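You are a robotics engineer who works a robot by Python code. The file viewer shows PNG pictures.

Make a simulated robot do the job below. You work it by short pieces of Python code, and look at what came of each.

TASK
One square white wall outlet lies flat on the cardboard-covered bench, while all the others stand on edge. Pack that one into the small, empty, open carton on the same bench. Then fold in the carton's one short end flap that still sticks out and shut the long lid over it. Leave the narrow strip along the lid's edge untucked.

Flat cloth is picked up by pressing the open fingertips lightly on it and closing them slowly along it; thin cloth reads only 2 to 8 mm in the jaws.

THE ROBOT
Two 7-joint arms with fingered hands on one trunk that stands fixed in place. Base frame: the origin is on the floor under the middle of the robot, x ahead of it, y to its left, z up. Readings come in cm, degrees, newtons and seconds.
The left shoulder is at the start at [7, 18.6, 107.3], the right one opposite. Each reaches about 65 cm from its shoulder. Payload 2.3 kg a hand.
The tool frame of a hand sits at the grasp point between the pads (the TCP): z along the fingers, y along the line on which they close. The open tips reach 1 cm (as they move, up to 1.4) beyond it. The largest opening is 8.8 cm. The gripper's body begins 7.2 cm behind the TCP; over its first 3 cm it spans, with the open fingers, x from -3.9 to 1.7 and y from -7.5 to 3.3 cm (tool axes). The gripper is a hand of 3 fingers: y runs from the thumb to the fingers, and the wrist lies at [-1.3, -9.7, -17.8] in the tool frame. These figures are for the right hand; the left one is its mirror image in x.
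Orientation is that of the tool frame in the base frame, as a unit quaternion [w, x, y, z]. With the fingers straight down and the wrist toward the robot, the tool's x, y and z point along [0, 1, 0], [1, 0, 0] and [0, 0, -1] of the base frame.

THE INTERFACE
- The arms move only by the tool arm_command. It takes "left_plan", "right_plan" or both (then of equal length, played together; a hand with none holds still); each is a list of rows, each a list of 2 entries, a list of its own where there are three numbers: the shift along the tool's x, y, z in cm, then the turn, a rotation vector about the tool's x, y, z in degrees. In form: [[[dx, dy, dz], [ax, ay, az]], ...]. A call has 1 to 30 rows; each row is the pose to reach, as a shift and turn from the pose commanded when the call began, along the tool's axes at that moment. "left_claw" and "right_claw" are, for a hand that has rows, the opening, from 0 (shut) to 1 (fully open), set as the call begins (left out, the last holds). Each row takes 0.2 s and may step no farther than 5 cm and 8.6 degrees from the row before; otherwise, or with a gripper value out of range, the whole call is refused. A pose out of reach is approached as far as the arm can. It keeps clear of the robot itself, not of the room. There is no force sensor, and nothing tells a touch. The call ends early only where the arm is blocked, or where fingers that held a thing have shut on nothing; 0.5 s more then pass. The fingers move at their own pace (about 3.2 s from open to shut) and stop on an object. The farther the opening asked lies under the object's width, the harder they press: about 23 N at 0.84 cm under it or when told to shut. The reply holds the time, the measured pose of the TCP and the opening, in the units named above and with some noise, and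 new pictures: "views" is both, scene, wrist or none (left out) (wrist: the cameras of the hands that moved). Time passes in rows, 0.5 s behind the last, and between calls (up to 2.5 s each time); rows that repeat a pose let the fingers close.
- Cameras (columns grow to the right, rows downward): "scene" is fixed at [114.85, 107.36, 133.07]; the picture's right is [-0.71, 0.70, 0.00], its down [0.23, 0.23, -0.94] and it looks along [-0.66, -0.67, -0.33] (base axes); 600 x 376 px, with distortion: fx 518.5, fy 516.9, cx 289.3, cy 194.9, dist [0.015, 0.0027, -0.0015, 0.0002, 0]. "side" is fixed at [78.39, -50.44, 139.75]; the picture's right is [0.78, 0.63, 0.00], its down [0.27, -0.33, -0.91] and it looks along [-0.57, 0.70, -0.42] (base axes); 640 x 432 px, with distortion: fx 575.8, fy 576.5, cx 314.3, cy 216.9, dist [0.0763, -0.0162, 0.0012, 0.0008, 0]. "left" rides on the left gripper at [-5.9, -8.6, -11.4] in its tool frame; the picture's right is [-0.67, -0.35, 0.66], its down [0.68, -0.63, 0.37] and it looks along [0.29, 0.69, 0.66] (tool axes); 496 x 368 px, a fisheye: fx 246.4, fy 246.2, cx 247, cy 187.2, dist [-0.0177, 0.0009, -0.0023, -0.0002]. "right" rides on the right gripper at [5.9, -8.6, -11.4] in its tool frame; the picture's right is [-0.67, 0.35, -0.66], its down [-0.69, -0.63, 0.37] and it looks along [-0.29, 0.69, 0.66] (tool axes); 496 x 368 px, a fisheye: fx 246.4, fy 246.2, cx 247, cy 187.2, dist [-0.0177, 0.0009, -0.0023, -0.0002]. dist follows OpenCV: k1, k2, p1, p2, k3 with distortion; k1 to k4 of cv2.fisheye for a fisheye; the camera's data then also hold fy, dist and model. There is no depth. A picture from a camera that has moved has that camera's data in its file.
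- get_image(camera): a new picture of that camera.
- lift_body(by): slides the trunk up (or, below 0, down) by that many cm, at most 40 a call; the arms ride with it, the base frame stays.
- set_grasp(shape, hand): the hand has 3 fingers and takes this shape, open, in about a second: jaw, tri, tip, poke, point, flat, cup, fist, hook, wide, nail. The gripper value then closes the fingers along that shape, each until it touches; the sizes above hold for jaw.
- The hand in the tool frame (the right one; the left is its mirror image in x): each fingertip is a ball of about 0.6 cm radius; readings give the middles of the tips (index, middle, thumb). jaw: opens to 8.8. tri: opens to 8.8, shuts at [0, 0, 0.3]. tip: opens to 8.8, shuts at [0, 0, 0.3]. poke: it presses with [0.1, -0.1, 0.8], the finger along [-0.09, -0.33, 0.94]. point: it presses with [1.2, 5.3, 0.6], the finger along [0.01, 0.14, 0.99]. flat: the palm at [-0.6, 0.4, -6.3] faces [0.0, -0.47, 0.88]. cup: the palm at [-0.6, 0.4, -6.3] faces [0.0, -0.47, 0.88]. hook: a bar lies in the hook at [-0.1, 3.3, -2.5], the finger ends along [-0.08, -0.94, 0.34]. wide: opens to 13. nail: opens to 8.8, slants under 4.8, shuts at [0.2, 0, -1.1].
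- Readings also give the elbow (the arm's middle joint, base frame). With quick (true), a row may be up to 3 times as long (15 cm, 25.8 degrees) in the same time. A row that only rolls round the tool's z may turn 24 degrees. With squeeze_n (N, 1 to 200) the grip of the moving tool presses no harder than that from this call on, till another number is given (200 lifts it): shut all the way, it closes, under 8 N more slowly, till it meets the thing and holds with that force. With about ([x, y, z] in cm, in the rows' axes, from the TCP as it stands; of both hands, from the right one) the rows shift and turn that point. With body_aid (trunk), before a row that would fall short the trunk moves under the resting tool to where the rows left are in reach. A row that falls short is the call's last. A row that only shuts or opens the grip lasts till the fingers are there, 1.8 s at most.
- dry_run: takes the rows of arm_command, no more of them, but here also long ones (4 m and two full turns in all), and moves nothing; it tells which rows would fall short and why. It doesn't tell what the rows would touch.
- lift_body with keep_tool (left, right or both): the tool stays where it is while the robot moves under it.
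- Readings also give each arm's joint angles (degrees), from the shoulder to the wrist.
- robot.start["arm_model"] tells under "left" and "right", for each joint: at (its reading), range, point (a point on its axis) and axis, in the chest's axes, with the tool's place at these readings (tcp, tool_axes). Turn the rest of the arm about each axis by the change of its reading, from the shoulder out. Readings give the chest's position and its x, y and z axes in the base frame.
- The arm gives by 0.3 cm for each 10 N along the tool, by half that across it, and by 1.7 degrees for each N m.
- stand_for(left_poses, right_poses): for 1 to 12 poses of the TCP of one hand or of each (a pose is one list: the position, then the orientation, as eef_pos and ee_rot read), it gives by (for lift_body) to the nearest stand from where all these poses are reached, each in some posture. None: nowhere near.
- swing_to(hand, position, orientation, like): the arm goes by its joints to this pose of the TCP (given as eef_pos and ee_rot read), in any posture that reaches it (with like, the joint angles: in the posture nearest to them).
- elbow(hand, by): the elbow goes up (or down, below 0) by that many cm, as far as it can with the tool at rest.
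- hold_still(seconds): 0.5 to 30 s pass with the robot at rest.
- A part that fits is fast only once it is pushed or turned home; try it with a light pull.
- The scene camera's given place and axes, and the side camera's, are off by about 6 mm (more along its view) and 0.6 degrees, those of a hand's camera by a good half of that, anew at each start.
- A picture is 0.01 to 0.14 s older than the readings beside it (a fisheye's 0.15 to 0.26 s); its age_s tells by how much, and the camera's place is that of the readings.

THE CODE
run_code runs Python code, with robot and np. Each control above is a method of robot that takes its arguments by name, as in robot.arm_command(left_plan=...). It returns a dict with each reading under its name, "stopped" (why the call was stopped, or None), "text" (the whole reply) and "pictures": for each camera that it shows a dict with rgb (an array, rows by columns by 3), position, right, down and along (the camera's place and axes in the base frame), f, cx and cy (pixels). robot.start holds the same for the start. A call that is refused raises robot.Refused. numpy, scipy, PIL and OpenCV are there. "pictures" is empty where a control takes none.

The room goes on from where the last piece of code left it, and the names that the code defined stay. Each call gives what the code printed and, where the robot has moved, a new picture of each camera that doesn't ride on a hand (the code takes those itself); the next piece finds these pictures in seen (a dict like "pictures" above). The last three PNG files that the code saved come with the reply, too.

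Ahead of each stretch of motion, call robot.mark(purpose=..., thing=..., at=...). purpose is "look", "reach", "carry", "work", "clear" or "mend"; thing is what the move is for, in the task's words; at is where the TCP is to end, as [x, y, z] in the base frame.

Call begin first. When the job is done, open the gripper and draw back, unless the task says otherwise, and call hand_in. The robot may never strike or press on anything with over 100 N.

Request:
begin()

```text
The code runs in /workdir/runs/start0.
clock: 0.0
left_eef_pos: [31.62, 32.52, 108.33]
left_ee_rot: [-0.002, 0.707, 0.707, 0.0]
left_gripper_width: 8.76
left_shape: jaw
left_fingertips: [[-0.49, 4.91, 0.21], [0.92, 5.07, 0.3], [0.02, -5.02, 0.2]]
left_joint angles: [161.0, -17.5, -70.3, 112.8, -117.8, 71.4, 95.0]
left_elbow: [14.97, 13.56, 128.48]
right_eef_pos: [42.58, -27.73, 110.74]
right_ee_rot: [0.0, 0.707, 0.707, 0.001]
right_gripper_width: 8.75
right_shape: jaw
right_fingertips: [[0.44, 4.88, 0.17], [-0.87, 5.02, 0.34], [0.0, -4.94, 0.06]]
right_joint angles: [146.4, 57.7, 66.4, 88.5, 100.3, 83.2, -151.9]
right_elbow: [15.31, -36.91, 118.48]
trunk travel left (down, up): [-63.1, 20.9]
chest position: [0.36, -0.05, 107.33]
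chest axes: [[1.0, 0.0004, -0.0034], [-0.0004, 1.0, 0.0009], [0.0034, -0.0009, 1.0]]
at 0 s; pictures: scene, side
```

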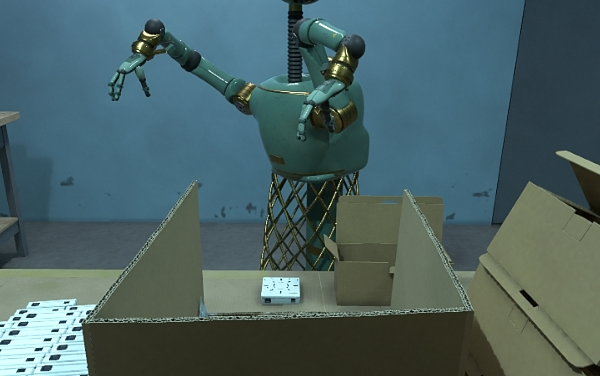

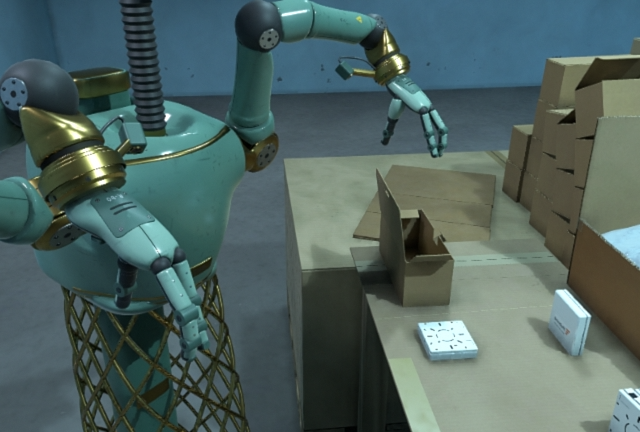

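```python
from PIL import Image
import cv2, json
print(robot.start.keys())
print(robot.start['arm_model'])
P={}
for c in ['scene','side','left','right']:
    r=robot.get_image(camera=c)
    p=r['pictures'][c]; P[c]=p
    print(c,{k:v for k,v in p.items() if k!='rgb'})
def sv(p,name,box=None,s=2):
    im=Image.fromarray(p['rgb'])
    if box: im=im.crop(box)
    im.resize((int(im.width*s),int(im.height*s)),Image.BICUBIC).save(name)
sv(P['left'],'l.png');sv(P['right'],'r.png');sv(P['side'],'s.png',(340,140,640,400),4)
```

```text
dict_keys(['stopped', 'text', 'clock', 'left_eef_pos', 'left_ee_rot', 'left_gripper_width', 'left_shape', 'left_fingertips', 'left_joint angles', 'left_elbow', 'right_eef_pos', 'right_ee_rot', 'right_gripper_width', 'right_shape', 'right_fingertips', 'right_joint angles', 'right_elbow', 'trunk travel left (down, up)', 'chest position', 'chest axes', 'pictures', 'arm_model'])
{'left': {'at': [160.99, -17.48, -70.32, 112.76, -117.83, 71.44, 95.04], 'range': [[-66.0, 170.0], [-23.0, 147.0], [-147.0, 147.0], [2.0, 144.0], [-164.0, 164.0], [-115.0, 115.0], [-172.0, 172.0]], 'point': [[6.63, 13.32, -0.02], [6.63, 18.69, -0.02], [8.74, 16.63, 6.18], [14.61, 13.9, 21.01], [17.38, 20.45, 21.69], [21.1, 34.01, 18.77], [24.44, 34.01, 14.4]], 'axis': [[0.0, -1.0, 0.0009], [-0.9466, 0.0003, 0.3225], [-0.3076, 0.2996, -0.9031], [-0.8587, 0.3215, 0.3991], [-0.2591, -0.9442, 0.2033], [-0.792, 0.0872, -0.6043], [-0.6066, 0.0006, 0.795]], 'slides': [False, False, False, False, False, False, False], 'tcp': [30.9, 32.73, 1.05], 'tool_axes': [[-0.0002, 1.0, -0.0009], [1.0, 0.0002, 0.0059], [0.0059, -0.0009, -1.0]]}, 'right': {'at': [146.37, 57.75, 66.38, 88.54, 100.33, 83.18, -151.87], 'range': [[-66.0, 170.0], [-23.0, 147.0], [-147.0, 147.0], [2.0, 144.0], [-164.0, 164.0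], [-115.0, 115.0], [-172.0, 172.0]], 'point': [[6.63, -13.13, 0.01], [6.63, -18.5, 0.01], [8.65, -24.3, 3.07], [15.11, -36.71, 11.2], [20.94, -35.53, 15.15], [31.98, -28.81, 21.42], [35.31, -28.82, 17.05]], 'axis': [[0.0, -1.0, 0.0009], [0.8346, -0.0005, -0.5509], [0.294, -0.8453, 0.4461], [-0.578, 0.2145, 0.7874], [0.7685, 0.4676, 0.4367], [-0.3737, 0.8821, -0.2869], [0.607, -0.0014, -0.7947]], 'slides': [False, False, False, False, False, False, False], 'tcp': [41.78, -27.57, 3.7], 'tool_axes': [[0.0011, 1.0, -0.0008], [1.0, -0.0011, 0.0065], [0.0065, -0.0008, -1.0]]}}
scene {'position': array([114.85, 107.36, 133.07]), 'right': array([-0.7106,  0.7036,  0.    ]), 'down': array([ 0.232 ,  0.2343, -0.9441]), 'along': array([-0.6642, -0.6709, -0.3297]), 'f': 518.5, 'cx': 289.3, 'cy': 194.9, 'fy': 516.9, 'dist': array([ 0.015 ,  0.0027, -0.0015,  0.0002,  0.    ]), 'model': 'radial', 'age_s': 0.087}
side {'position': array([ 78.39, -50.44, 139.75]), 'right': array([0.7762, 0.6305, 0.    ]), 'down': array([ 0.2679, -0.3299, -0.9052]), 'along': array([-0.5707,  0.7027, -0.4249]), 'f': 575.8, 'cx': 314.3, 'cy': 216.9, 'fy': 576.5, 'dist': array([ 0.0763, -0.0162,  0.0012,  0.0008,  0.    ]), 'model': 'radial', 'age_s': 0.062}
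left {'position': array([ 23.19,  26.73, 119.62]), 'right': array([-0.3494, -0.6693, -0.6558]), 'down': array([-0.6302,  0.6857, -0.3642]), 'along': array([ 0.6934,  0.286 , -0.6613]), 'f': 246.4, 'cx': 247.0, 'cy': 187.2, 'fy': 246.2, 'dist': array([-0.0177,  0.0009, -0.0023, -0.0002]), 'model': 'fisheye', 'age_s': 0.239}
right {'position': array([ 34.11, -21.82, 122.3 ]), 'right': array([ 0.3484, -0.6713,  0.6542]), 'down': array([-0.6305, -0.6843, -0.3663]), 'along': array([ 0.6936, -0.2848, -0.6616]), 'f': 246.4, 'cx': 247.0, 'cy': 187.2, 'fy': 246.2, 'dist': array([-0.0177,  0.0009, -0.0023, -0.0002]), 'model': 'fisheye', 'age_s': 0.231}
at 0 s; pictures: l.png, r.png, s.png
```

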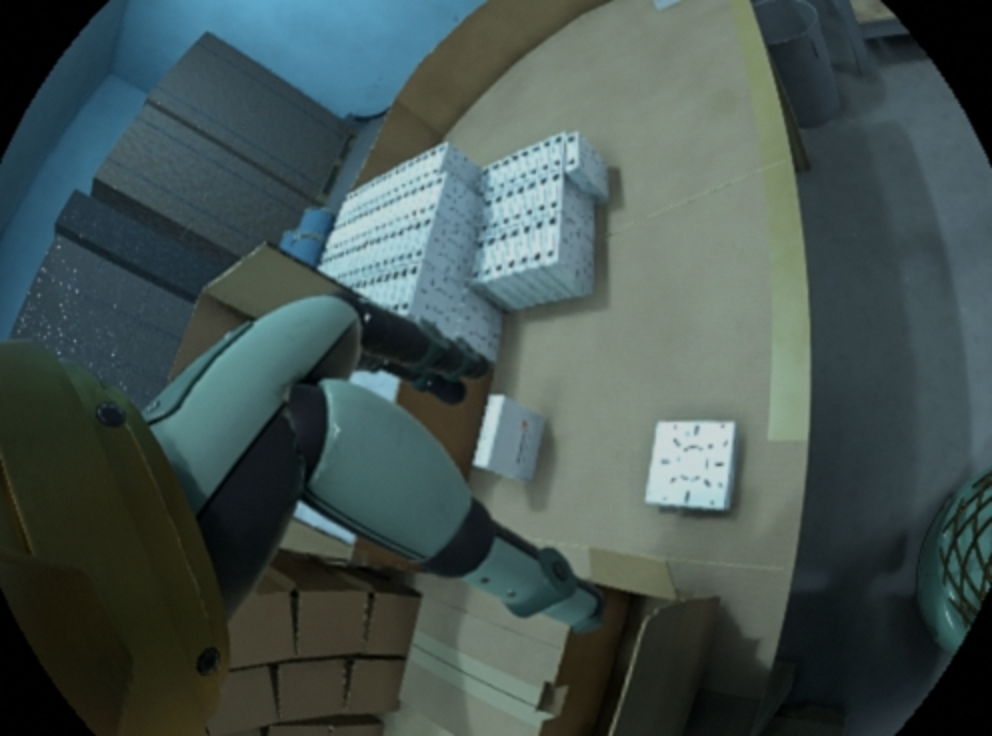

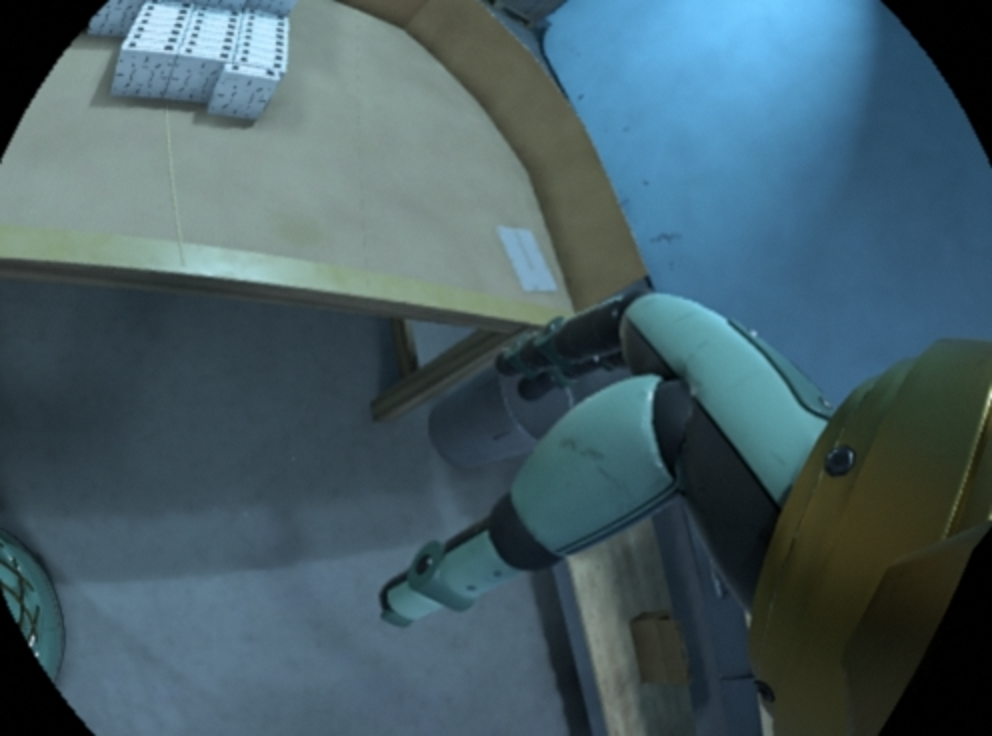

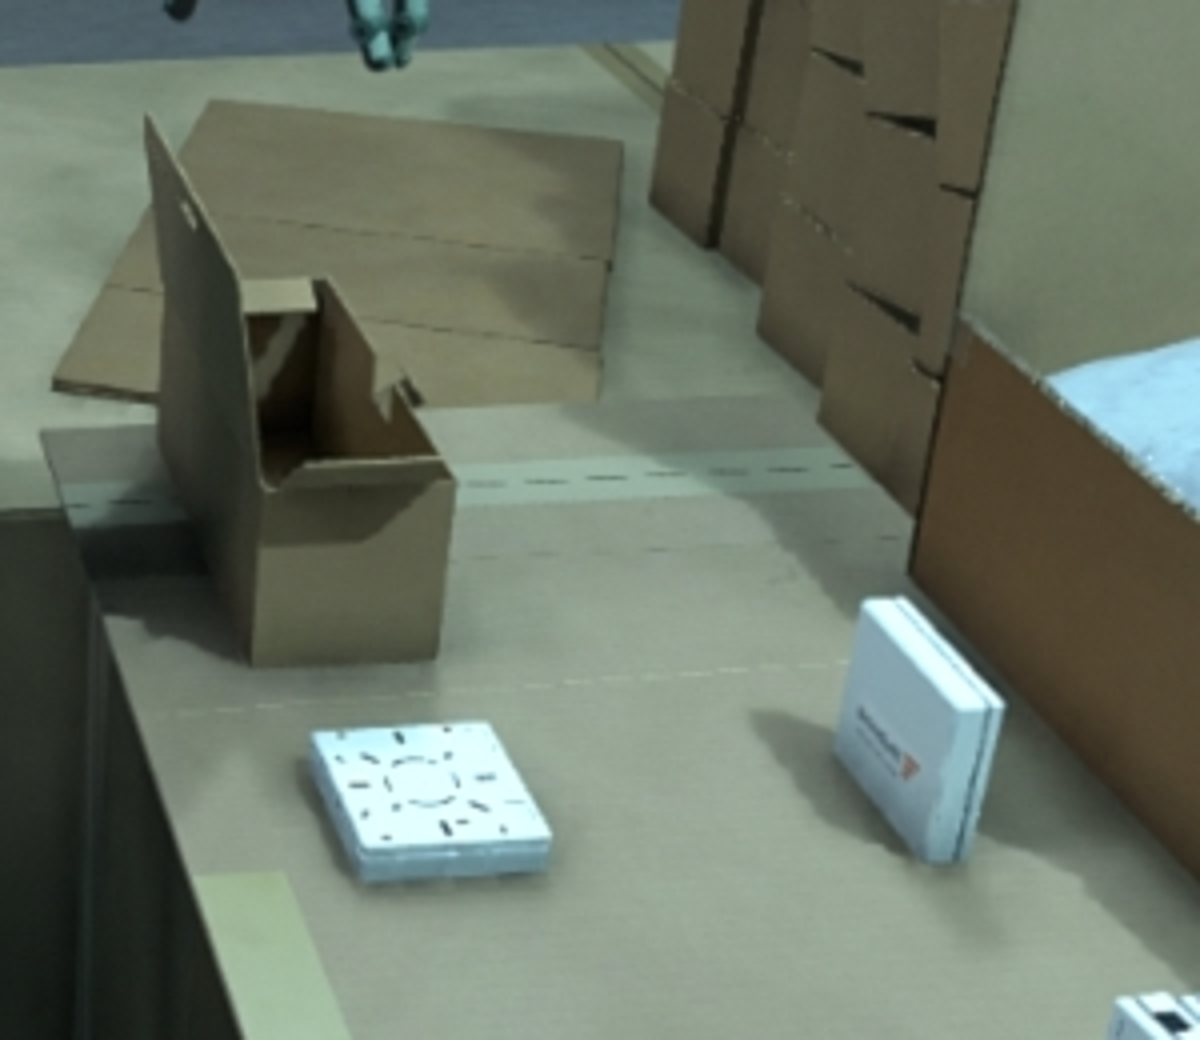

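```python
def avg(c,n=8):
    ims=[]
    for i in range(n):
        p=robot.get_image(camera=c)['pictures'][c]; ims.append(p['rgb'].astype(float))
    p=dict(p); p['rgb']=np.mean(ims,0).round().astype(np.uint8); return p
for c in ['scene','side','left']: P[c]=avg(c,4)
def sv(p,name,box=None,s=2,g=1.0):
    a=p['rgb']
    if g!=1: a=(255*(a/255.)**g).astype(np.uint8)
    im=Image.fromarray(a)
    if box: im=im.crop(box)
    im.resize((int(im.width*s),int(im.height*s)),Image.BICUBIC).save(name)
sv(P['scene'],'a.png',(250,180,460,320),6,0.7);sv(P['left'],'b.png',(260,190,420,368),6,0.7);sv(P['side'],'c.png',(360,160,490,370),6,0.7)
```

```text
at 0 s; pictures: a.png, b.png, c.png
```

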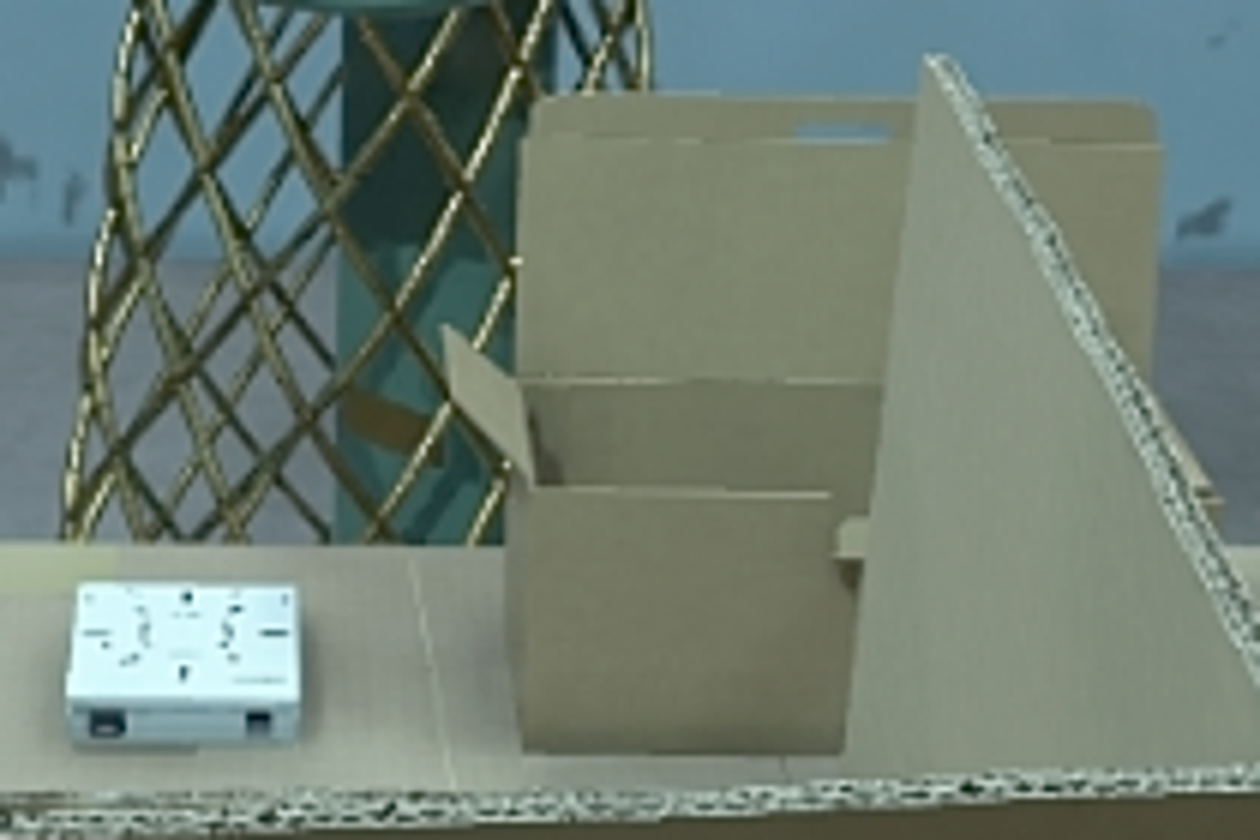

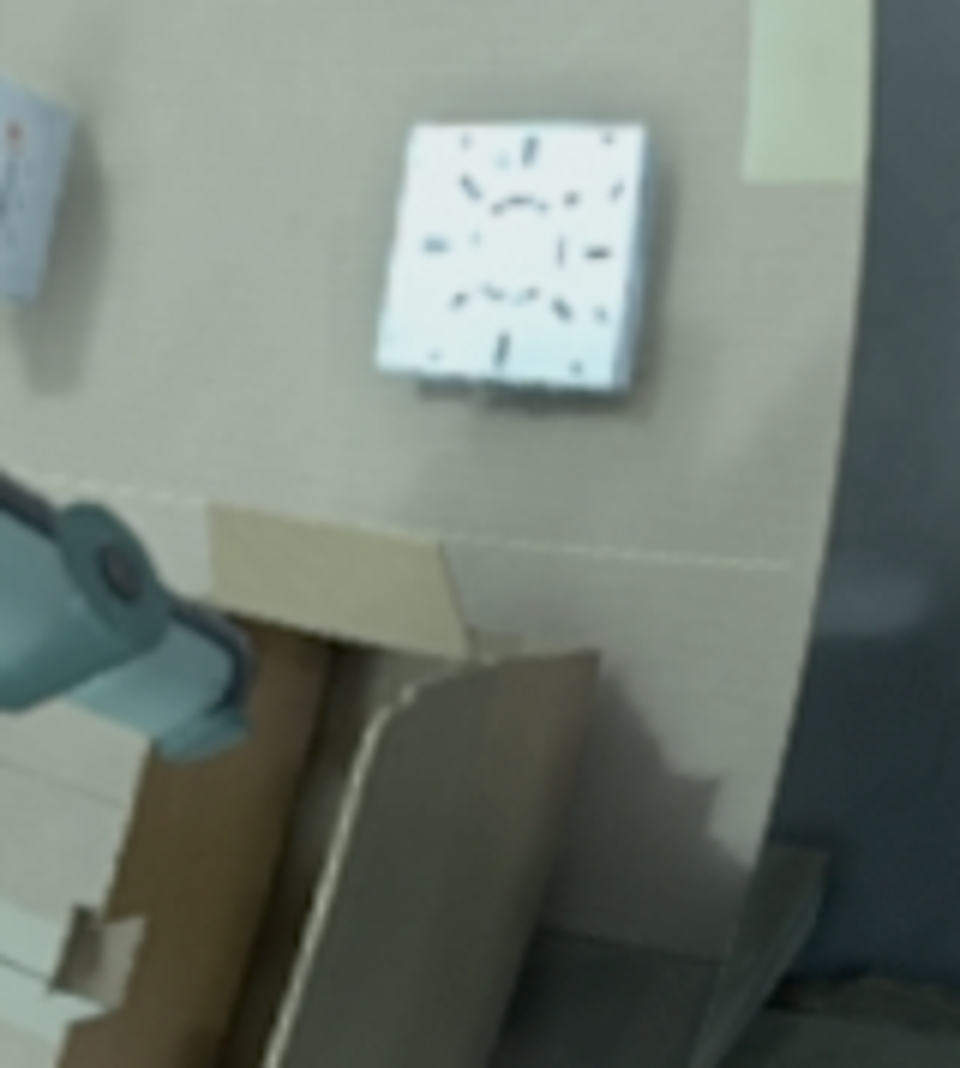

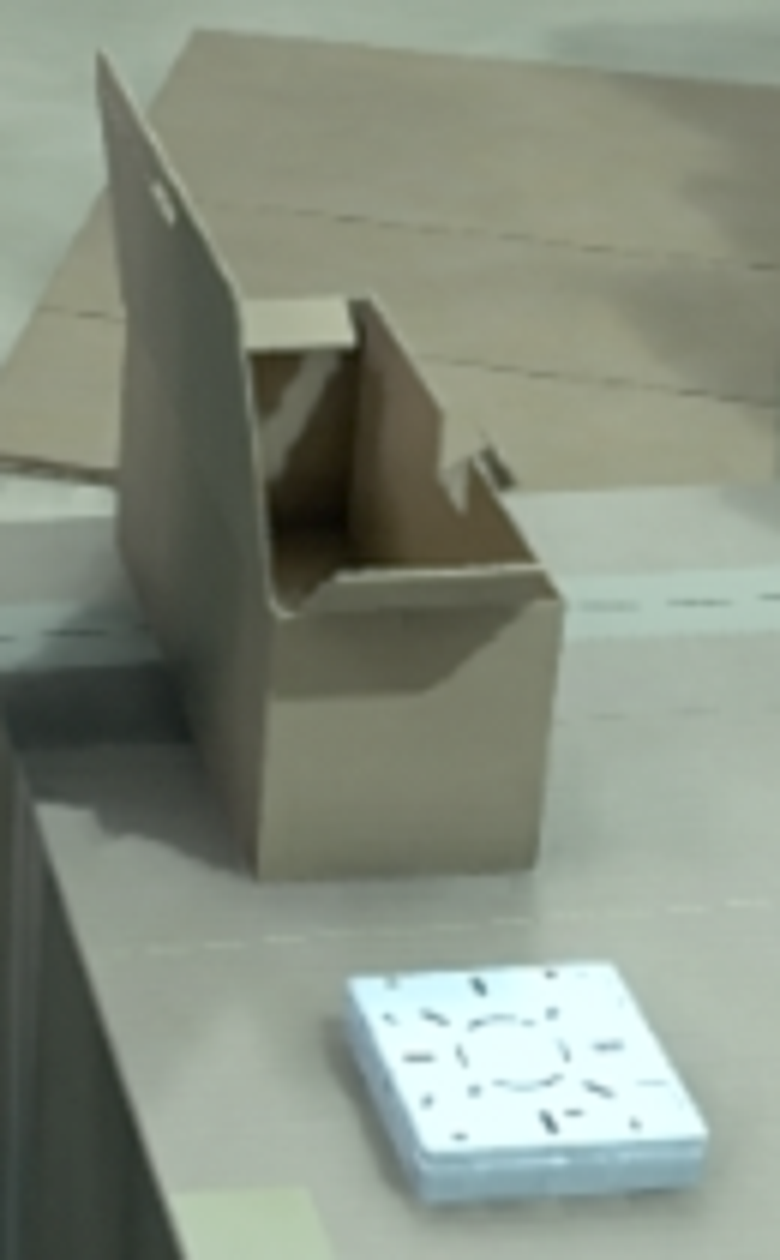

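```python
from scipy.spatial.transform import Rotation as Rot
from scipy.optimize import least_squares
np.set_printoptions(precision=2,suppress=True,linewidth=150)
def Kof(p): return np.array([[p['f'],0,p['cx']],[0,p['fy'],p['cy']],[0,0,1.]])
def Rc(p):
    M=np.array([p['right'],p['down'],p['along']],float).T
    u,s,v=np.linalg.svd(M); return u@v
def ray(p,uv):
    pt=np.array(uv,float).reshape(1,1,2)
    if p['model']=='fisheye':
        x=(uv[0]-p['cx'])/p['f']; y=(uv[1]-p['cy'])/p['fy']; td=np.hypot(x,y); t=td; k=p['dist']
        for i in range(20): t=td/(1+k[0]*t**2+k[1]*t**4+k[2]*t**6+k[3]*t**8)
        d=np.array([np.sin(t)*x/td,np.sin(t)*y/td,np.cos(t)])
    else:
        n=cv2.undistortPoints(pt,Kof(p),np.array(p['dist'])).ravel(); d=np.array([n[0],n[1],1]); d/=np.linalg.norm(d)
    return np.array(p['position'],float),Rc(p)@d
def proj(p,X):
    X=np.atleast_2d(np.array(X,float)); c=(X-p['position'])@Rc(p)
    if p['model']=='fisheye':
        r=np.hypot(c[:,0],c[:,1]); t=np.arctan2(r,c[:,2]); k=p['dist']; td=t*(1+k[0]*t**2+k[1]*t**4+k[2]*t**6+k[3]*t**8)
        return np.c_[p['f']*td*c[:,0]/r+p['cx'],p['fy']*td*c[:,1]/r+p['cy']]
    return cv2.projectPoints(c,np.zeros(3),np.zeros(3),Kof(p),np.array(p['dist']))[0].reshape(-1,2)
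def tri(obs):
    A=np.zeros((3,3));b=np.zeros(3);rs=[]
    for p,uv in obs:
        o,d=ray(p,uv);M=np.eye(3)-np.outer(d,d);A+=M;b+=M@o;rs.append((o,M))
    X=np.linalg.solve(A,b); return X,np.array([np.linalg.norm(M@(X-o)) for o,M in rs])
def onz(p,uv,z):
    o,d=ray(p,uv); return o+d*(z-o[2])/d[2]
def cv(off,s): return lambda x,y:(off[0]+x/s-.5,off[1]+y/s-.5)
a=cv((250,180),6);b=cv((260,190),6);c=cv((360,160),6)
OBS={'oA':dict(side=c(348,978),scene=a(298,585),left=b(612,388)),
'oB':dict(side=c(612,962),scene=a(299,698),left=b(377,368)),
'oC':dict(side=c(708,1135),scene=a(67,696),left=b(412,125)),
'oD':dict(side=c(420,1152),scene=a(79,583),left=b(645,122)),
'oCb':dict(side=c(700,1187),scene=a(72,742)),
'frontbot':dict(side=c(537,868),scene=a(523,750)),
'fronttop':dict(side=c(562,600),scene=a(530,487)),
'backtop':dict(side=c(277,612),scene=a(517,380)),
'backbot':dict(side=c(257,880),left=b(598,652)),
'flapB':dict(side=c(338,573),scene=a(443,325),left=b(440,541)),
'flapF':dict(side=c(543,566),scene=a(450,400),left=b(208,503)),
'lidtipfar':dict(side=c(100,50),scene=a(1150,103)),
'lidtipnear':dict(side=c(235,290),scene=a(540,97),left=b(385,712)),
'slot':dict(side=c(163,202),scene=a(843,132)),
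'frontfar':dict(side=c(368,297),scene=a(1222,500)),
}
for k,o in OBS.items(): print(k,*tri([(P[cn],uv) for cn,uv in o.items()]))
```

```text
oA [36.44 32.33 74.86] [0.24 0.63 0.47]
oB [42.41 38.3  74.8 ] [0.32 0.71 0.53]
oC [48.47 32.36 74.78] [0.26 0.68 0.52]
oD [42.44 26.24 74.82] [0.29 0.64 0.48]
oCb [48.61 32.1  73.03] [0.35 0.35]
frontbot [37.25 44.1  73.09] [0.4 0.4]
fronttop [37.12 43.84 83.61] [0.35 0.35]
backtop [30.27 37.39 83.5 ] [0.36 0.36]
backbot [29.83 37.95 73.06] [0.04 0.04]
flapB [32.84 36.31 86.27] [0.37 0.65 0.39]
flapF [37.55 40.97 86.21] [0.36 0.73 0.48]
lidtipfar [12.45 52.93 94.33] [0.38 0.38]
lidtipnear [28.29 36.61 94.54] [0.51 0.57 0.14]
slot [20.52 44.78 93.05] [0.3 0.3]
frontfar [20.05 61.33 83.38] [0.41 0.41]
at 0 s; pictures: none, as the robot has not moved
```

```python
from PIL import ImageDraw
S=robot.start
def q2R(q): return Rot.from_quat([q[1],q[2],q[3],q[0]]).as_matrix()
def R2q(R):
    q=Rot.from_matrix(R).as_quat(); return [q[3],q[0],q[1],q[2]]
def tips(r,h): return np.array(r[h+'_eef_pos'])+np.array(r[h+'_fingertips'])@q2R(r[h+'_ee_rot']).T
def crop(p,box,s,g=0.7,pts=None,lines=None):
    a_=(255*(p['rgb']/255.)**g).astype(np.uint8)
    im=Image.fromarray(a_).crop(box); im=im.resize((int(im.width*s),int(im.height*s)),Image.BICUBIC)
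    d=ImageDraw.Draw(im)
    f=lambda X:(proj(p,X)+.5-np.array(box[:2]))*s
    if pts is not None:
        for x,y in f(pts): d.ellipse([x-3,y-3,x+3,y+3],outline='red')
    if lines is not None:
        for A,B in lines:
            L=f(np.linspace(A,B,20)); d.line([tuple(x) for x in L],fill='red',width=1)
    return im
def cat(ims):
    W=sum(i.width for i in ims);H=max(i.height for i in ims);o=Image.new('RGB',(W,H));x=0
    for i in ims:o.paste(i,(x,0));x+=i.width
    return o
T=np.r_[tips(S,'left'),tips(S,'right')]
cat([crop(P['side'],(325,30,465,170),5,pts=T),crop(P['side'],(100,250,220,370),5,pts=T)]).save('a.png')
cat([crop(P['scene'],(280,30,380,150),6,pts=T),crop(P['scene'],(90,10,190,120),6,pts=T)]).save('b.png')
crop(P['left'],(160,130,340,330),5,pts=T[:3]).save('c.png')
U=np.array([1,1,0])/2**.5;V=np.array([-1,1,0])/2**.5;Z=np.array([0,0,1.])
B=np.array([U,V,Z]).T
def W(u,v,z): return B@np.array([u,v,z],float)
Rg=np.array([-U,V,-Z]).T
poses=[list(W(*x))+R2q(Rg) for x in [(52.85,-7.2,82),(52.85,-7.2,73.5),(52.85,-7.2,90),(52.6,16,90),(52.6,16,74)]]
print(robot.stand_for(left_poses=poses)['text'])
```

```text
by: None
at 0 s; pictures: scene, side, a.png, b.png, c.png
```

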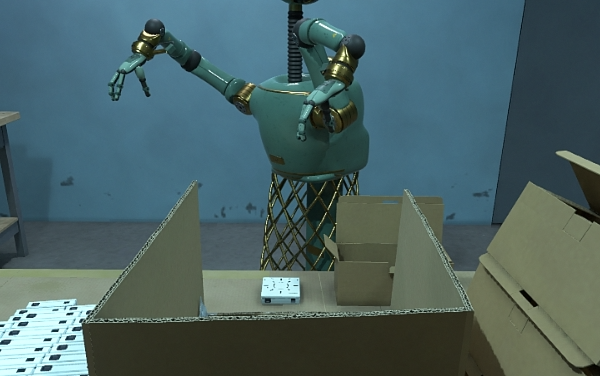

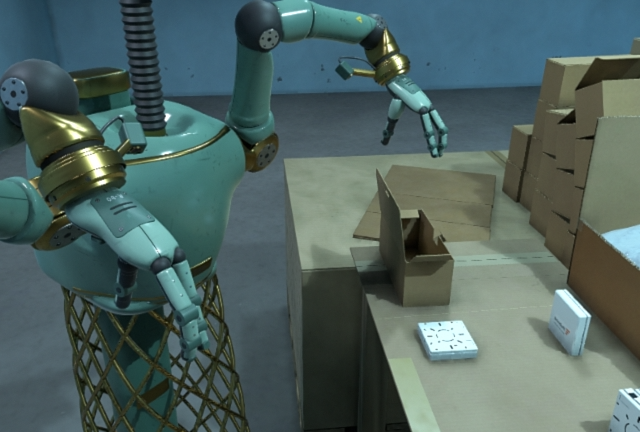

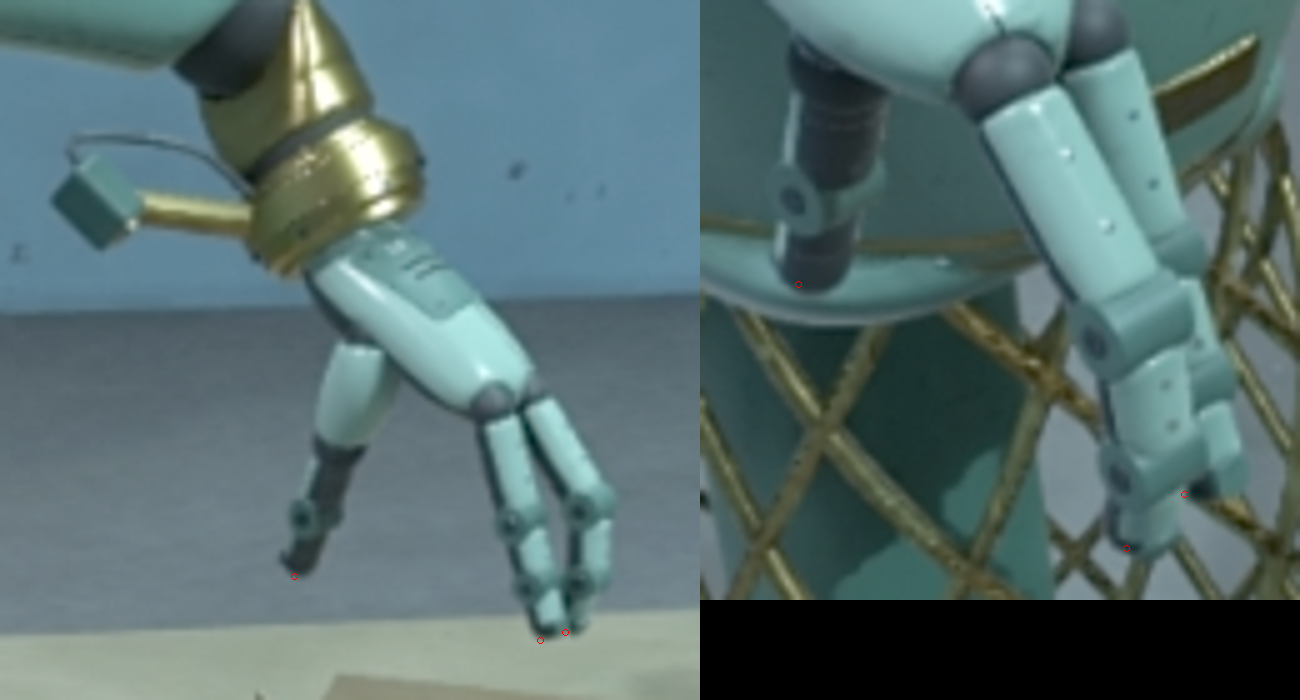

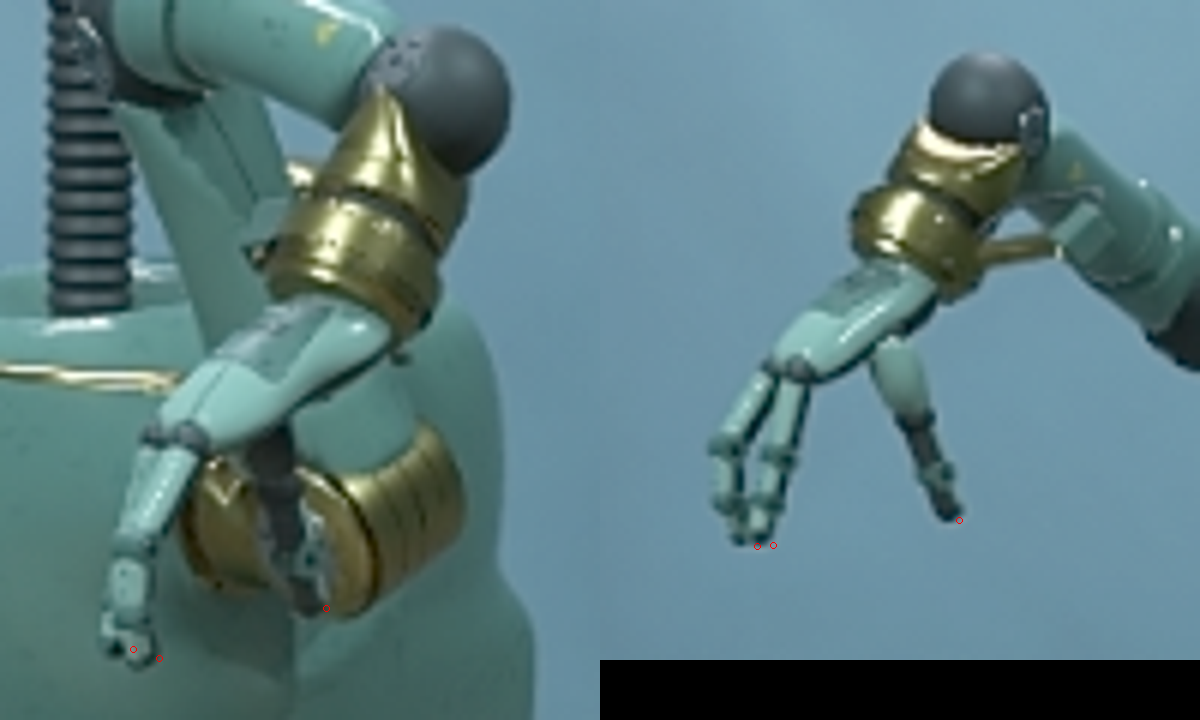

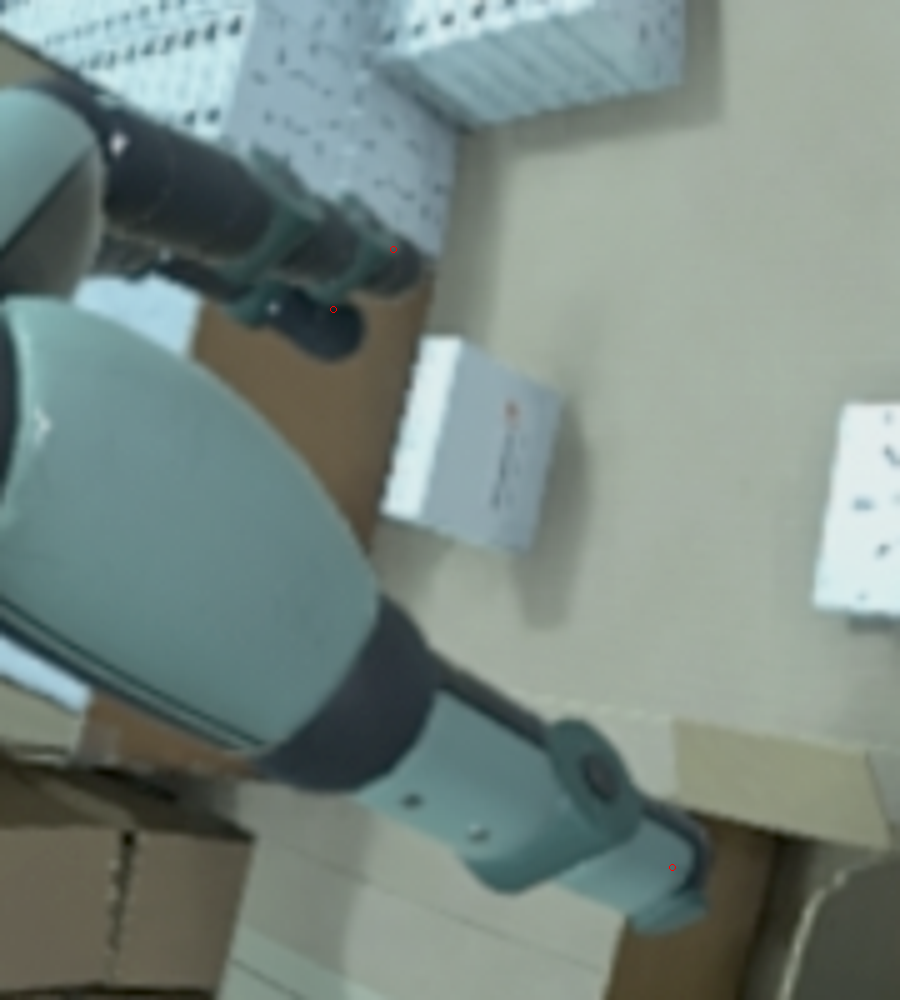

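```python
AM=S['arm_model']
def fk(h,q,chest=None,pts=False):
    m=AM[h]; R=np.eye(3); t=np.zeros(3); J=[]; AX=[]
    for i in range(7):
        p=np.array(m['point'][i]); ax=np.array(m['axis'][i]); ax/=np.linalg.norm(ax)
        J.append(R@p+t); AX.append(R@ax)
        Ri=cv2.Rodrigues(ax*np.radians(q[i]-m['at'][i]))[0]
        t=t+R@(p-Ri@p); R=R@Ri
    C=np.array(S['chest axes']).T; c0=np.array(S['chest position'])+np.array([0,0,chest or 0])
    X=C@(R@np.array(m['tcp'])+t)+c0; RR=C@R@np.array(m['tool_axes']).T
    if pts: return X,RR,np.array(J)@C.T+c0,np.array(AX)@C.T
    return X,RR
print(fk('left',S['left_joint angles']))
def ik(h,X,R,dz=0,q0=None,n=12,w=0.0):
    rg=np.array(AM[h]['range']); out=[]; rs=np.random.RandomState(0)
    for i in range(n):
        qs=np.clip(q0,rg[:,0]+.1,rg[:,1]-.1) if (i==0 and q0 is not None) else rs.uniform(rg[:,0],rg[:,1])
        def f(q):
            x,r=fk(h,q,dz); return np.r_[x-X,20*cv2.Rodrigues(r@R.T)[0].ravel()]
        def jac(q):
            x,r,J,A=fk(h,q,dz,True); return np.r_[np.cross(A,x-J).T,20*A.T]*np.pi/180
        s=least_squares(f,qs,jac,bounds=(rg[:,0],rg[:,1]),max_nfev=60)
        out.append((np.linalg.norm(s.fun),s.x))
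    out.sort(key=lambda e:round(e[0],2)); return out
def Rdown(yaw):  # tool y at base heading yaw
    y=np.array([np.cos(np.radians(yaw)),np.sin(np.radians(yaw)),0]); return np.array([np.cross(y,-Z),y,-Z]).T
for h,yaw in [('left',135),('left',-45),('left',45),('right',135)]:
  for dz in [20,10,0,-10,-20]:
    print(h,yaw,dz,[ (round(o[0],1),o[1].round(0).tolist()) for o in [ik(h,W(*x),Rdown(yaw),dz,n=8)[0] for x in [(52.85,-7.2,73.5),(52.6,16,90),(52.6,16,74)]]])
```

```text
(array([ 31.26,  32.69, 108.3 ]), array([[-0.,  1.,  0.],
       [ 1.,  0.,  0.],
       [ 0.,  0., -1.]]))
left 135 20 [(np.float64(8.3), [49.0, 12.0, 58.0, 12.0, 93.0, 58.0, -30.0]), (np.float64(0.0), [80.0, 64.0, 47.0, 71.0, 80.0, 70.0, -29.0]), (np.float64(3.6), [40.0, 28.0, 5.0, 12.0, 156.0, 43.0, -51.0])]
left 135 10 [(np.float64(3.6), [61.0, 11.0, 46.0, 12.0, 107.0, 73.0, -37.0]), (np.float64(0.0), [95.0, 4.0, -61.0, 89.0, 43.0, -40.0, 72.0]), (np.float64(0.0), [65.0, 50.0, 43.0, 49.0, 95.0, 57.0, -34.0])]
left 135 0 [(np.float64(0.4), [72.0, 13.0, 61.0, 12.0, 93.0, 92.0, -42.0]), (np.float64(0.0), [116.0, 2.0, -64.0, 95.0, 23.0, -46.0, 75.0]), (np.float64(0.0), [85.0, 73.0, 54.0, 80.0, 74.0, 81.0, -30.0])]
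left 135 -10 [(np.float64(0.0), [86.0, 30.0, 79.0, 46.0, -101.0, -111.0, 150.0]), (np.float64(0.0), [142.0, 6.0, -56.0, 88.0, -11.0, -61.0, 90.0]), (np.float64(0.0), [28.0, 82.0, 146.0, 93.0, 59.0, 113.0, -42.0])]
left 135 -20 [(np.float64(0.0), [118.0, 4.0, -11.0, 48.0, -22.0, -93.0, 128.0]), (np.float64(0.0), [137.0, 3.0, -78.0, 68.0, 8.0, -82.0, 67.0]), (np.float64(0.0), [153.0, 29.0, -31.0, 93.0, 129.0, 65.0, -55.0])]
left -45 20 [(np.float64(5.7), [44.0, 25.0, 23.0, 12.0, -119.0, 37.0, 53.0]), (np.float64(0.0), [42.0, 62.0, 36.0, 12.0, 42.0, -79.0, -130.0]), (np.float64(6.8), [15.0, 47.0, 134.0, 12.0, -33.0, -51.0, -133.0])]
left -45 10 [(np.float64(0.4), [55.0, 30.0, 20.0, 12.0, 48.0, -52.0, -113.0]), (np.float64(0.0), [141.0, 104.0, 31.0, 57.0, -56.0, -77.0, -95.0]), (np.float64(2.2), [33.0, 56.0, 45.0, 12.0, -138.0, 69.0, 46.0])]
left -45 0 [(np.float64(0.0), [78.0, 61.0, 63.0, 64.0, -29.0, -35.0, -81.0]), (np.float64(0.0), [45.0, 104.0, 118.0, 64.0, -36.0, -79.0, -91.0]), (np.float64(0.0), [87.0, 68.0, -4.0, 42.0, -137.0, 71.0, 42.0])]
left -45 -10 [(np.float64(0.0), [112.0, 68.0, 42.0, 79.0, -40.0, -42.0, -63.0]), (np.float64(0.0), [-4.0, 127.0, 132.0, 55.0, 6.0, -89.0, -105.0]), (np.float64(0.0), [141.0, 107.0, 47.0, 62.0, -67.0, -86.0, -86.0])]
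left -45 -20 [(np.float64(0.0), [138.0, 66.0, 33.0, 80.0, -42.0, -56.0, -53.0]), (np.float64(0.5), [165.0, 54.0, -25.0, 21.0, -0.0, -115.0, -93.0]), (np.float64(0.2), [122.0, 40.0, -81.0, 64.0, -104.0, 105.0, 38.0])]
left 45 20 [(np.float64(1.8), [42.0, 14.0, 40.0, 12.0, 57.0, 19.0, -62.0]), (np.float64(0.0), [95.0, 96.0, 30.0, 96.0, 8.0, 29.0, -66.0]), (np.float64(0.0), [24.0, 37.0, 42.0, 14.0, -52.0, 15.0, 50.0])]
left 45 10 [(np.float64(0.0), [27.0, -15.0, -128.0, 70.0, -36.0, 41.0, -172.0]), (np.float64(0.0), [91.0, 116.0, 65.0, 113.0, 43.0, 46.0, -115.0]), (np.float64(0.0), [66.0, 73.0, 35.0, 80.0, -18.0, 29.0, -16.0])]
left 45 0 [(np.float64(0.0), [86.0, 54.0, 54.0, 96.0, 38.0, 60.0, -64.0]), (np.float64(0.0), [25.0, 133.0, 118.0, 119.0, 69.0, 26.0, -108.0]), (np.float64(0.0), [84.0, 105.0, 52.0, 105.0, 24.0, 34.0, -89.0])]
left 45 -10 [(np.float64(0.0), [106.0, 63.0, 54.0, 109.0, 51.0, 71.0, -77.0]), (np.float64(0.0), [70.0, 121.0, 127.0, 112.0, 83.0, 76.0, -138.0]), (np.float64(0.0), [27.0, 121.0, 109.0, 117.0, -137.0, -28.0, 91.0])]
left 45 -20 [(np.float64(0.0), [71.0, 64.0, 124.0, 110.0, 50.0, 103.0, -103.0]), (np.float64(0.0), [28.0, 147.0, 146.0, 94.0, 125.0, 60.0, -157.0]), (np.float64(0.0), [16.0, 144.0, 123.0, 118.0, -85.0, -18.0, 55.0])]
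right 135 20 [(np.float64(22.8), [43.0, -23.0, 90.0, 26.0, -86.0, -29.0, -103.0]), (np.float64(24.2), [41.0, -23.0, 90.0, 57.0, 73.0, 28.0, 115.0]), (np.float64(28.9), [27.0, -23.0, 90.0, 44.0, -112.0, -22.0, -80.0])]
right 135 10 [(np.float64(18.7), [52.0, -23.0, 90.0, 32.0, -83.0, -36.0, -95.0]), (np.float64(23.0), [56.0, -23.0, 90.0, 64.0, 83.0, 30.0, 124.0]), (np.float64(25.6), [35.0, -23.0, 90.0, 52.0, 70.0, 26.0, 110.0])]
right 135 0 [(np.float64(16.0), [64.0, -23.0, 90.0, 37.0, -76.0, -42.0, -87.0]), (np.float64(22.5), [77.0, -23.0, 90.0, 68.0, -79.0, -30.0, -51.0]), (np.float64(23.6), [47.0, -23.0, 90.0, 60.0, -104.0, -29.0, -61.0])]
right 135 -10 [(np.float64(14.5), [78.0, -23.0, 90.0, 40.0, -66.0, -48.0, -81.0]), (np.float64(22.5), [101.0, -23.0, 90.0, 68.0, 126.0, 29.0, 129.0]), (np.float64(22.7), [64.0, -23.0, 90.0, 66.0, -91.0, -30.0, -53.0])]
right 135 -20 [(np.float64(14.2), [93.0, -23.0, 90.0, 40.0, -54.0, -53.0, -77.0]), (np.float64(22.9), [122.0, -23.0, 90.0, 64.0, 150.0, 30.0, 124.0]), (np.float64(22.5), [86.0, -23.0, 90.0, 69.0, -70.0, -29.0, -50.0])]
at 0 s; pictures: none, as the robot has not moved
```

```python
for k in P: P[k]['name']=k
def corr(p,e):
    q=dict(p); R=Rc(p); q['position']=np.array(p['position'])+R@e[:3]; R2=R@cv2.Rodrigues(np.radians(e[3:6]))[0]
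    q['right'],q['down'],q['along']=R2.T; return q
s1=cv((325,30),5);s2=cv((100,250),5);c1=cv((280,30),6);c2=cv((90,10),6);l1=cv((160,130),5)
CTRL=[(P['side'],T[0],s1(547,620),1),(P['side'],T[1],s1(574,615),1),(P['side'],T[2],s1(299,559),1),
(P['side'],T[3],s2(508,475),2),(P['side'],T[4],s2(443,530),2),(P['side'],T[5],s2(112,262),2),
(P['scene'],T[0],c1(119,645),1),(P['scene'],T[1],c1(143,654),1),(P['scene'],T[2],c1(312,600),1),
(P['scene'],T[3],c2(160,533),1),(P['scene'],T[4],c2(143,534),1),(P['scene'],T[5],c2(347,510),1),
(P['left'],T[0],l1(388,265),1.5),(P['left'],T[1],l1(332,328),1.5),(P['left'],T[2],l1(665,868),3)]
TIE={k:[(P[cn],uv) for cn,uv in o.items()] for k,o in OBS.items() if k not in('lidtipnear','frontfar','lidtipfar')}
NM=['scene','side','left']
def bundle():
    ks=list(TIE); x0=np.r_[np.zeros(18),np.concatenate([tri(TIE[k])[0] for k in ks])]
    sig=np.r_[[.4,.4,.7,.4,.4,.4]*2,[.22,.22,.35,.25,.25,.25]]
    def f(x):
        E={n:x[6*i:6*i+6] for i,n in enumerate(NM)}; r=[x[:18]/sig]
        for p,X,uv,s in CTRL: r.append((proj(corr(p,E[p['name']]),X)[0]-uv)/s)
        for i,k in enumerate(ks):
            for p,uv in TIE[k]: r.append((proj(corr(p,E[p['name']]),x[18+3*i:21+3*i])[0]-uv)/(0.8 if p['name']=='left' else 0.5))
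        return np.concatenate(r)
    s=least_squares(f,x0,loss='soft_l1'); x=s.x
    print('rms',np.sqrt(np.mean(s.fun**2)))
    return {n:x[6*i:6*i+6] for i,n in enumerate(NM)},{k:x[18+3*i:21+3*i] for i,k in enumerate(ks)}
E,PT=bundle(); print(E)
for k in PT: print(k,B.T@PT[k])
def C(p): return corr(p,E[p['name']])
for k in ('lidtipnear','frontfar','lidtipfar'): 
    X,e=tri([(C(P[cn]),uv) for cn,uv in OBS[k].items()]); print(k,B.T@X,e)
s4=cv((340,140),4)
for n,uv in dict(stand1=s4(835,748),stand2=s4(925,862),bigbox=s4(912,575)).items(): print(n,B.T@onz(C(P['side']),uv,73))
for dz in [5,8,10,12,14]:
    o=[x for x in ik('left',W(53.2,16.5,74),Rdown(135),dz,n=30) if x[0]<.05]
    res=[]
    for e,q in o:
        J=fk('left',q,dz,True)[2]@B; el,wr=J[3],J[5]
        L=np.linspace(wr,el,40); d=np.sqrt((L[:,0]-46)**2+(L[:,2]-94.5)**2+np.maximum(0,5-L[:,1])**2).min()
        res.append((round(d,1),q.round(0),el))
    res.sort(key=lambda e:-e[0]); print(dz); [print('  ',r) for r in res[::5]]
```

```text
rms 0.40981935597552244
{'scene': array([ 0.26, -0.02, -0.09, -0.14,  0.19, -0.22]), 'side': array([-0.31,  0.1 , -0.  , -0.29,  0.08, -0.  ]), 'left': array([ 0.01, -0.18, -0.29,  0.19,  0.26, -0.04])}
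oA [48.47 -2.8  74.28]
oB [57.   -2.83 74.28]
oC [ 56.97 -11.36  74.27]
oD [ 48.31 -11.39  74.28]
oCb [ 56.97 -11.25  72.29]
frontbot [57.43  5.35 72.36]
fronttop [57.18  5.25 82.97]
backtop [47.73  5.56 82.84]
backbot [47.77  5.55 72.35]
flapB [48.79  2.63 85.76]
flapF [55.47  2.6  85.71]
slot [46.08 17.72 92.45]
lidtipnear [45.83  6.12 94.01] [0.25 0.22 0.22]
frontfar [57.48 29.79 82.75] [0.06 0.06]
lidtipfar [46.14 29.22 93.75] [0.05 0.05]
stand1 [73.39 -4.56 73.  ]
stand2 [ 73.36 -12.9   73.  ]
bigbox [84.68  9.85 73.  ]
5
   (np.float64(3.7), array([ 90.,  46.,   6.,  65., 114.,  48., -34.]), array([ 41.  ,   8.4 , 109.94]))
   (np.float64(3.2), array([ 78.,  61.,  44.,  65.,  84.,  66., -31.]), array([ 40.08,  13.6 , 108.07]))
   (np.float64(2.7), array([ 65.,  65.,  68.,  65.,  73.,  73., -33.]), array([ 39.26,  15.29, 106.59]))
   (np.float64(2.0), array([  72.,   11.,  -55.,   65., -133.,   40.,  -94.]), array([ 37.11,  -1.94, 104.26]))
8
   (np.float64(3.5), array([ 79.,  38.,  -1.,  55., -46., -42., 137.]), array([ 40.26,   5.92, 109.51]))
   (np.float64(3.4), array([ 79.,  37.,  -3.,  55., -43., -41., 136.]), array([ 40.21,   5.62, 109.47]))
   (np.float64(2.3), array([ 69.,  17., -43.,  55.,  29., -38., 100.]), array([ 37.72,   0.36, 106.2 ]))
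   (np.float64(1.5), array([  61.,   11.,  -62.,   55., -122.,   46.,  -92.]), array([ 35.94,  -0.53, 103.7 ]))
10
   (np.float64(3.2), array([ 68.,  45.,  27.,  45., 111.,  51., -39.]), array([ 39.54,   8.73, 108.94]))
   (np.float64(3.0), array([ 61.,  51.,  49.,  45.,  93.,  59., -37.]), array([ 39.17,  10.64, 108.34]))
   (np.float64(2.7), array([ 53.,  54.,  71.,  45.,  78.,  65., -38.]), array([ 38.52,  12.09, 107.4 ]))
12
   (np.float64(2.7), array([ 56.,  42.,  41.,  31., 108.,  55., -45.]), array([ 38.  ,   8.59, 107.73]))
   (np.float64(2.7), array([ 55.,  43.,  44.,  31., 105.,  55., -44.]), array([ 37.96,   8.79, 107.67]))
   (np.float64(2.2), array([  41.,   47.,   93.,   31., -113.,  -67.,  135.]), array([ 36.94,  10.74, 106.32]))
14
at 0 s; pictures: none, as the robot has not moved
```

```python
from scipy.spatial.transform import Slerp
def Ry(d): return Rot.from_euler('y',d,degrees=True).as_matrix()
def Rx(d): return Rot.from_euler('x',d,degrees=True).as_matrix()
for dz in [-4,0,4]:
    o=[x for x in ik('left',W(52.6,16,73.7),Rdown(135)@Ry(5),dz,n=40) if x[0]<.05]
    res=[]
    for e,q in o:
        J=fk('left',q,dz,True)[2]@B; el,wr=J[3],J[5]
        L=np.linspace(wr,J[4],40); d=np.sqrt((L[:,0]-46)**2+(L[:,2]-94)**2+np.maximum(0,5.5-L[:,1])**2).min()
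        res.append((round(d,1),q.round(0),el))
    res.sort(key=lambda e:e[1][2]); print(dz); [print('  ',r) for r in res[::3]]
CMD={'left':(np.array(S['left_eef_pos']),q2R(S['left_ee_rot'])),'right':(np.array(S['right_eef_pos']),q2R(S['right_ee_rot']))}
def rows(h,poses):
    X0,R0=CMD[h]
    return [[(R0.T@(X-X0)).tolist(),Rot.from_matrix(R0.T@R).as_rotvec(degrees=True).tolist()] for X,R in poses]
Ra=Rdown(45)@Ry(5);Rb=Rdown(135)@Ry(5)
r=robot.dry_run(left_plan=rows('left',[(W(52.7,-7.1,84),Ra),(W(52.7,-7.1,73.5),Ra),(W(52.7,-7.1,84),Ra),(W(53,-3,90),Rdown(90)@Ry(5)),(W(53,6,90),Rb),(W(52.6,16,88),Rb),(W(52.6,16,73.7),Rb)]))
print(r)
```

```text
-4
   (np.float64(4.1), array([ 98.,  14., -48.,  80.,  17., -41.,  89.]), array([ 38.59,  -2.13, 104.79]))
   (np.float64(4.4), array([105.,  22., -36.,  80.,  -9., -40., 107.]), array([ 39.52,   0.68, 107.05]))
   (np.float64(4.7), array([113.,  34., -22.,  80., -41., -46., 127.]), array([ 40.29,   5.21, 108.6 ]))
   (np.float64(4.8), array([117.,  44., -11.,  80., 120.,  55., -44.]), array([ 40.49,   8.78, 108.61]))
   (np.float64(2.6), array([ 89.,  76.,  60.,  80.,  75.,  91., -39.]), array([ 38.79,  18.25, 102.03]))
0
   (np.float64(3.7), array([  76.,    7.,  -65.,   73., -125.,   50., -107.]), array([ 36.72,  -3.73, 100.99]))
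   (np.float64(4.2), array([ 90.,  16., -44.,  72.,  18., -40.,  93.]), array([ 38.92,  -1.42, 105.55]))
   (np.float64(4.6), array([ 98.,  27., -27.,  73., 161.,  40., -64.]), array([ 40.31,   2.24, 108.17]))
   (np.float64(4.9), array([103.,  39., -12.,  72., -48., -47., 132.]), array([ 40.96,   6.24, 109.11]))
   (np.float64(4.9), array([104.,  49.,   3.,  72., -68., -57., 140.]), array([ 41.02,   9.85, 108.79]))
   (np.float64(3.5), array([ 80.,  70.,  60.,  73.,  78.,  82., -38.]), array([ 39.42,  16.44, 104.48]))
   (np.float64(1.4), array([  36.,   70.,  123.,   73., -123.,  -97.,  136.]), array([ 37.56,  18.24, 100.14]))
4
   (np.float64(3.2), array([  66.,    8.,  -67.,   62., -119.,   53., -102.]), array([ 36.13,  -2.16, 101.49]))
   (np.float64(3.5), array([ 71.,  10., -60.,  62.,  51., -49.,  82.]), array([ 36.95,  -1.95, 102.89]))
   (np.float64(4.8), array([ 90.,  35., -11.,  62., -36., -44., 127.]), array([ 40.74,   4.85, 108.9 ]))
   (np.float64(4.9), array([ 90.,  43.,   2.,  62., -54., -50., 135.]), array([ 41.  ,   7.31, 109.11]))
   (np.float64(4.6), array([ 84.,  57.,  33.,  62.,  96.,  65., -38.]), array([ 40.55,  12.01, 107.87]))
   (np.float64(3.9), array([ 68.,  64.,  64.,  62.,  79.,  76., -39.]), array([ 39.58,  14.52, 105.92]))
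   (np.float64(1.6), array([  30.,   62.,  129.,   62., -130.,  -93.,  133.]), array([ 37.06,  16.6 , 101.27]))
{'stopped': None, 'text': 'every row is in reach\nleft fingertips at the last pose, as now bent (base frame): [[22.8, 52.3, 73.3], [21.7, 51.4, 73.3], [29.4, 45.0, 73.5]]', 'every row is in reach': '', 'left fingertips at the last pose, as now bent (base frame)': [[22.8, 52.3, 73.3], [21.7, 51.4, 73.3], [29.4, 45.0, 73.5]], 'pictures': {}}
at 0 s; pictures: scene, side
```

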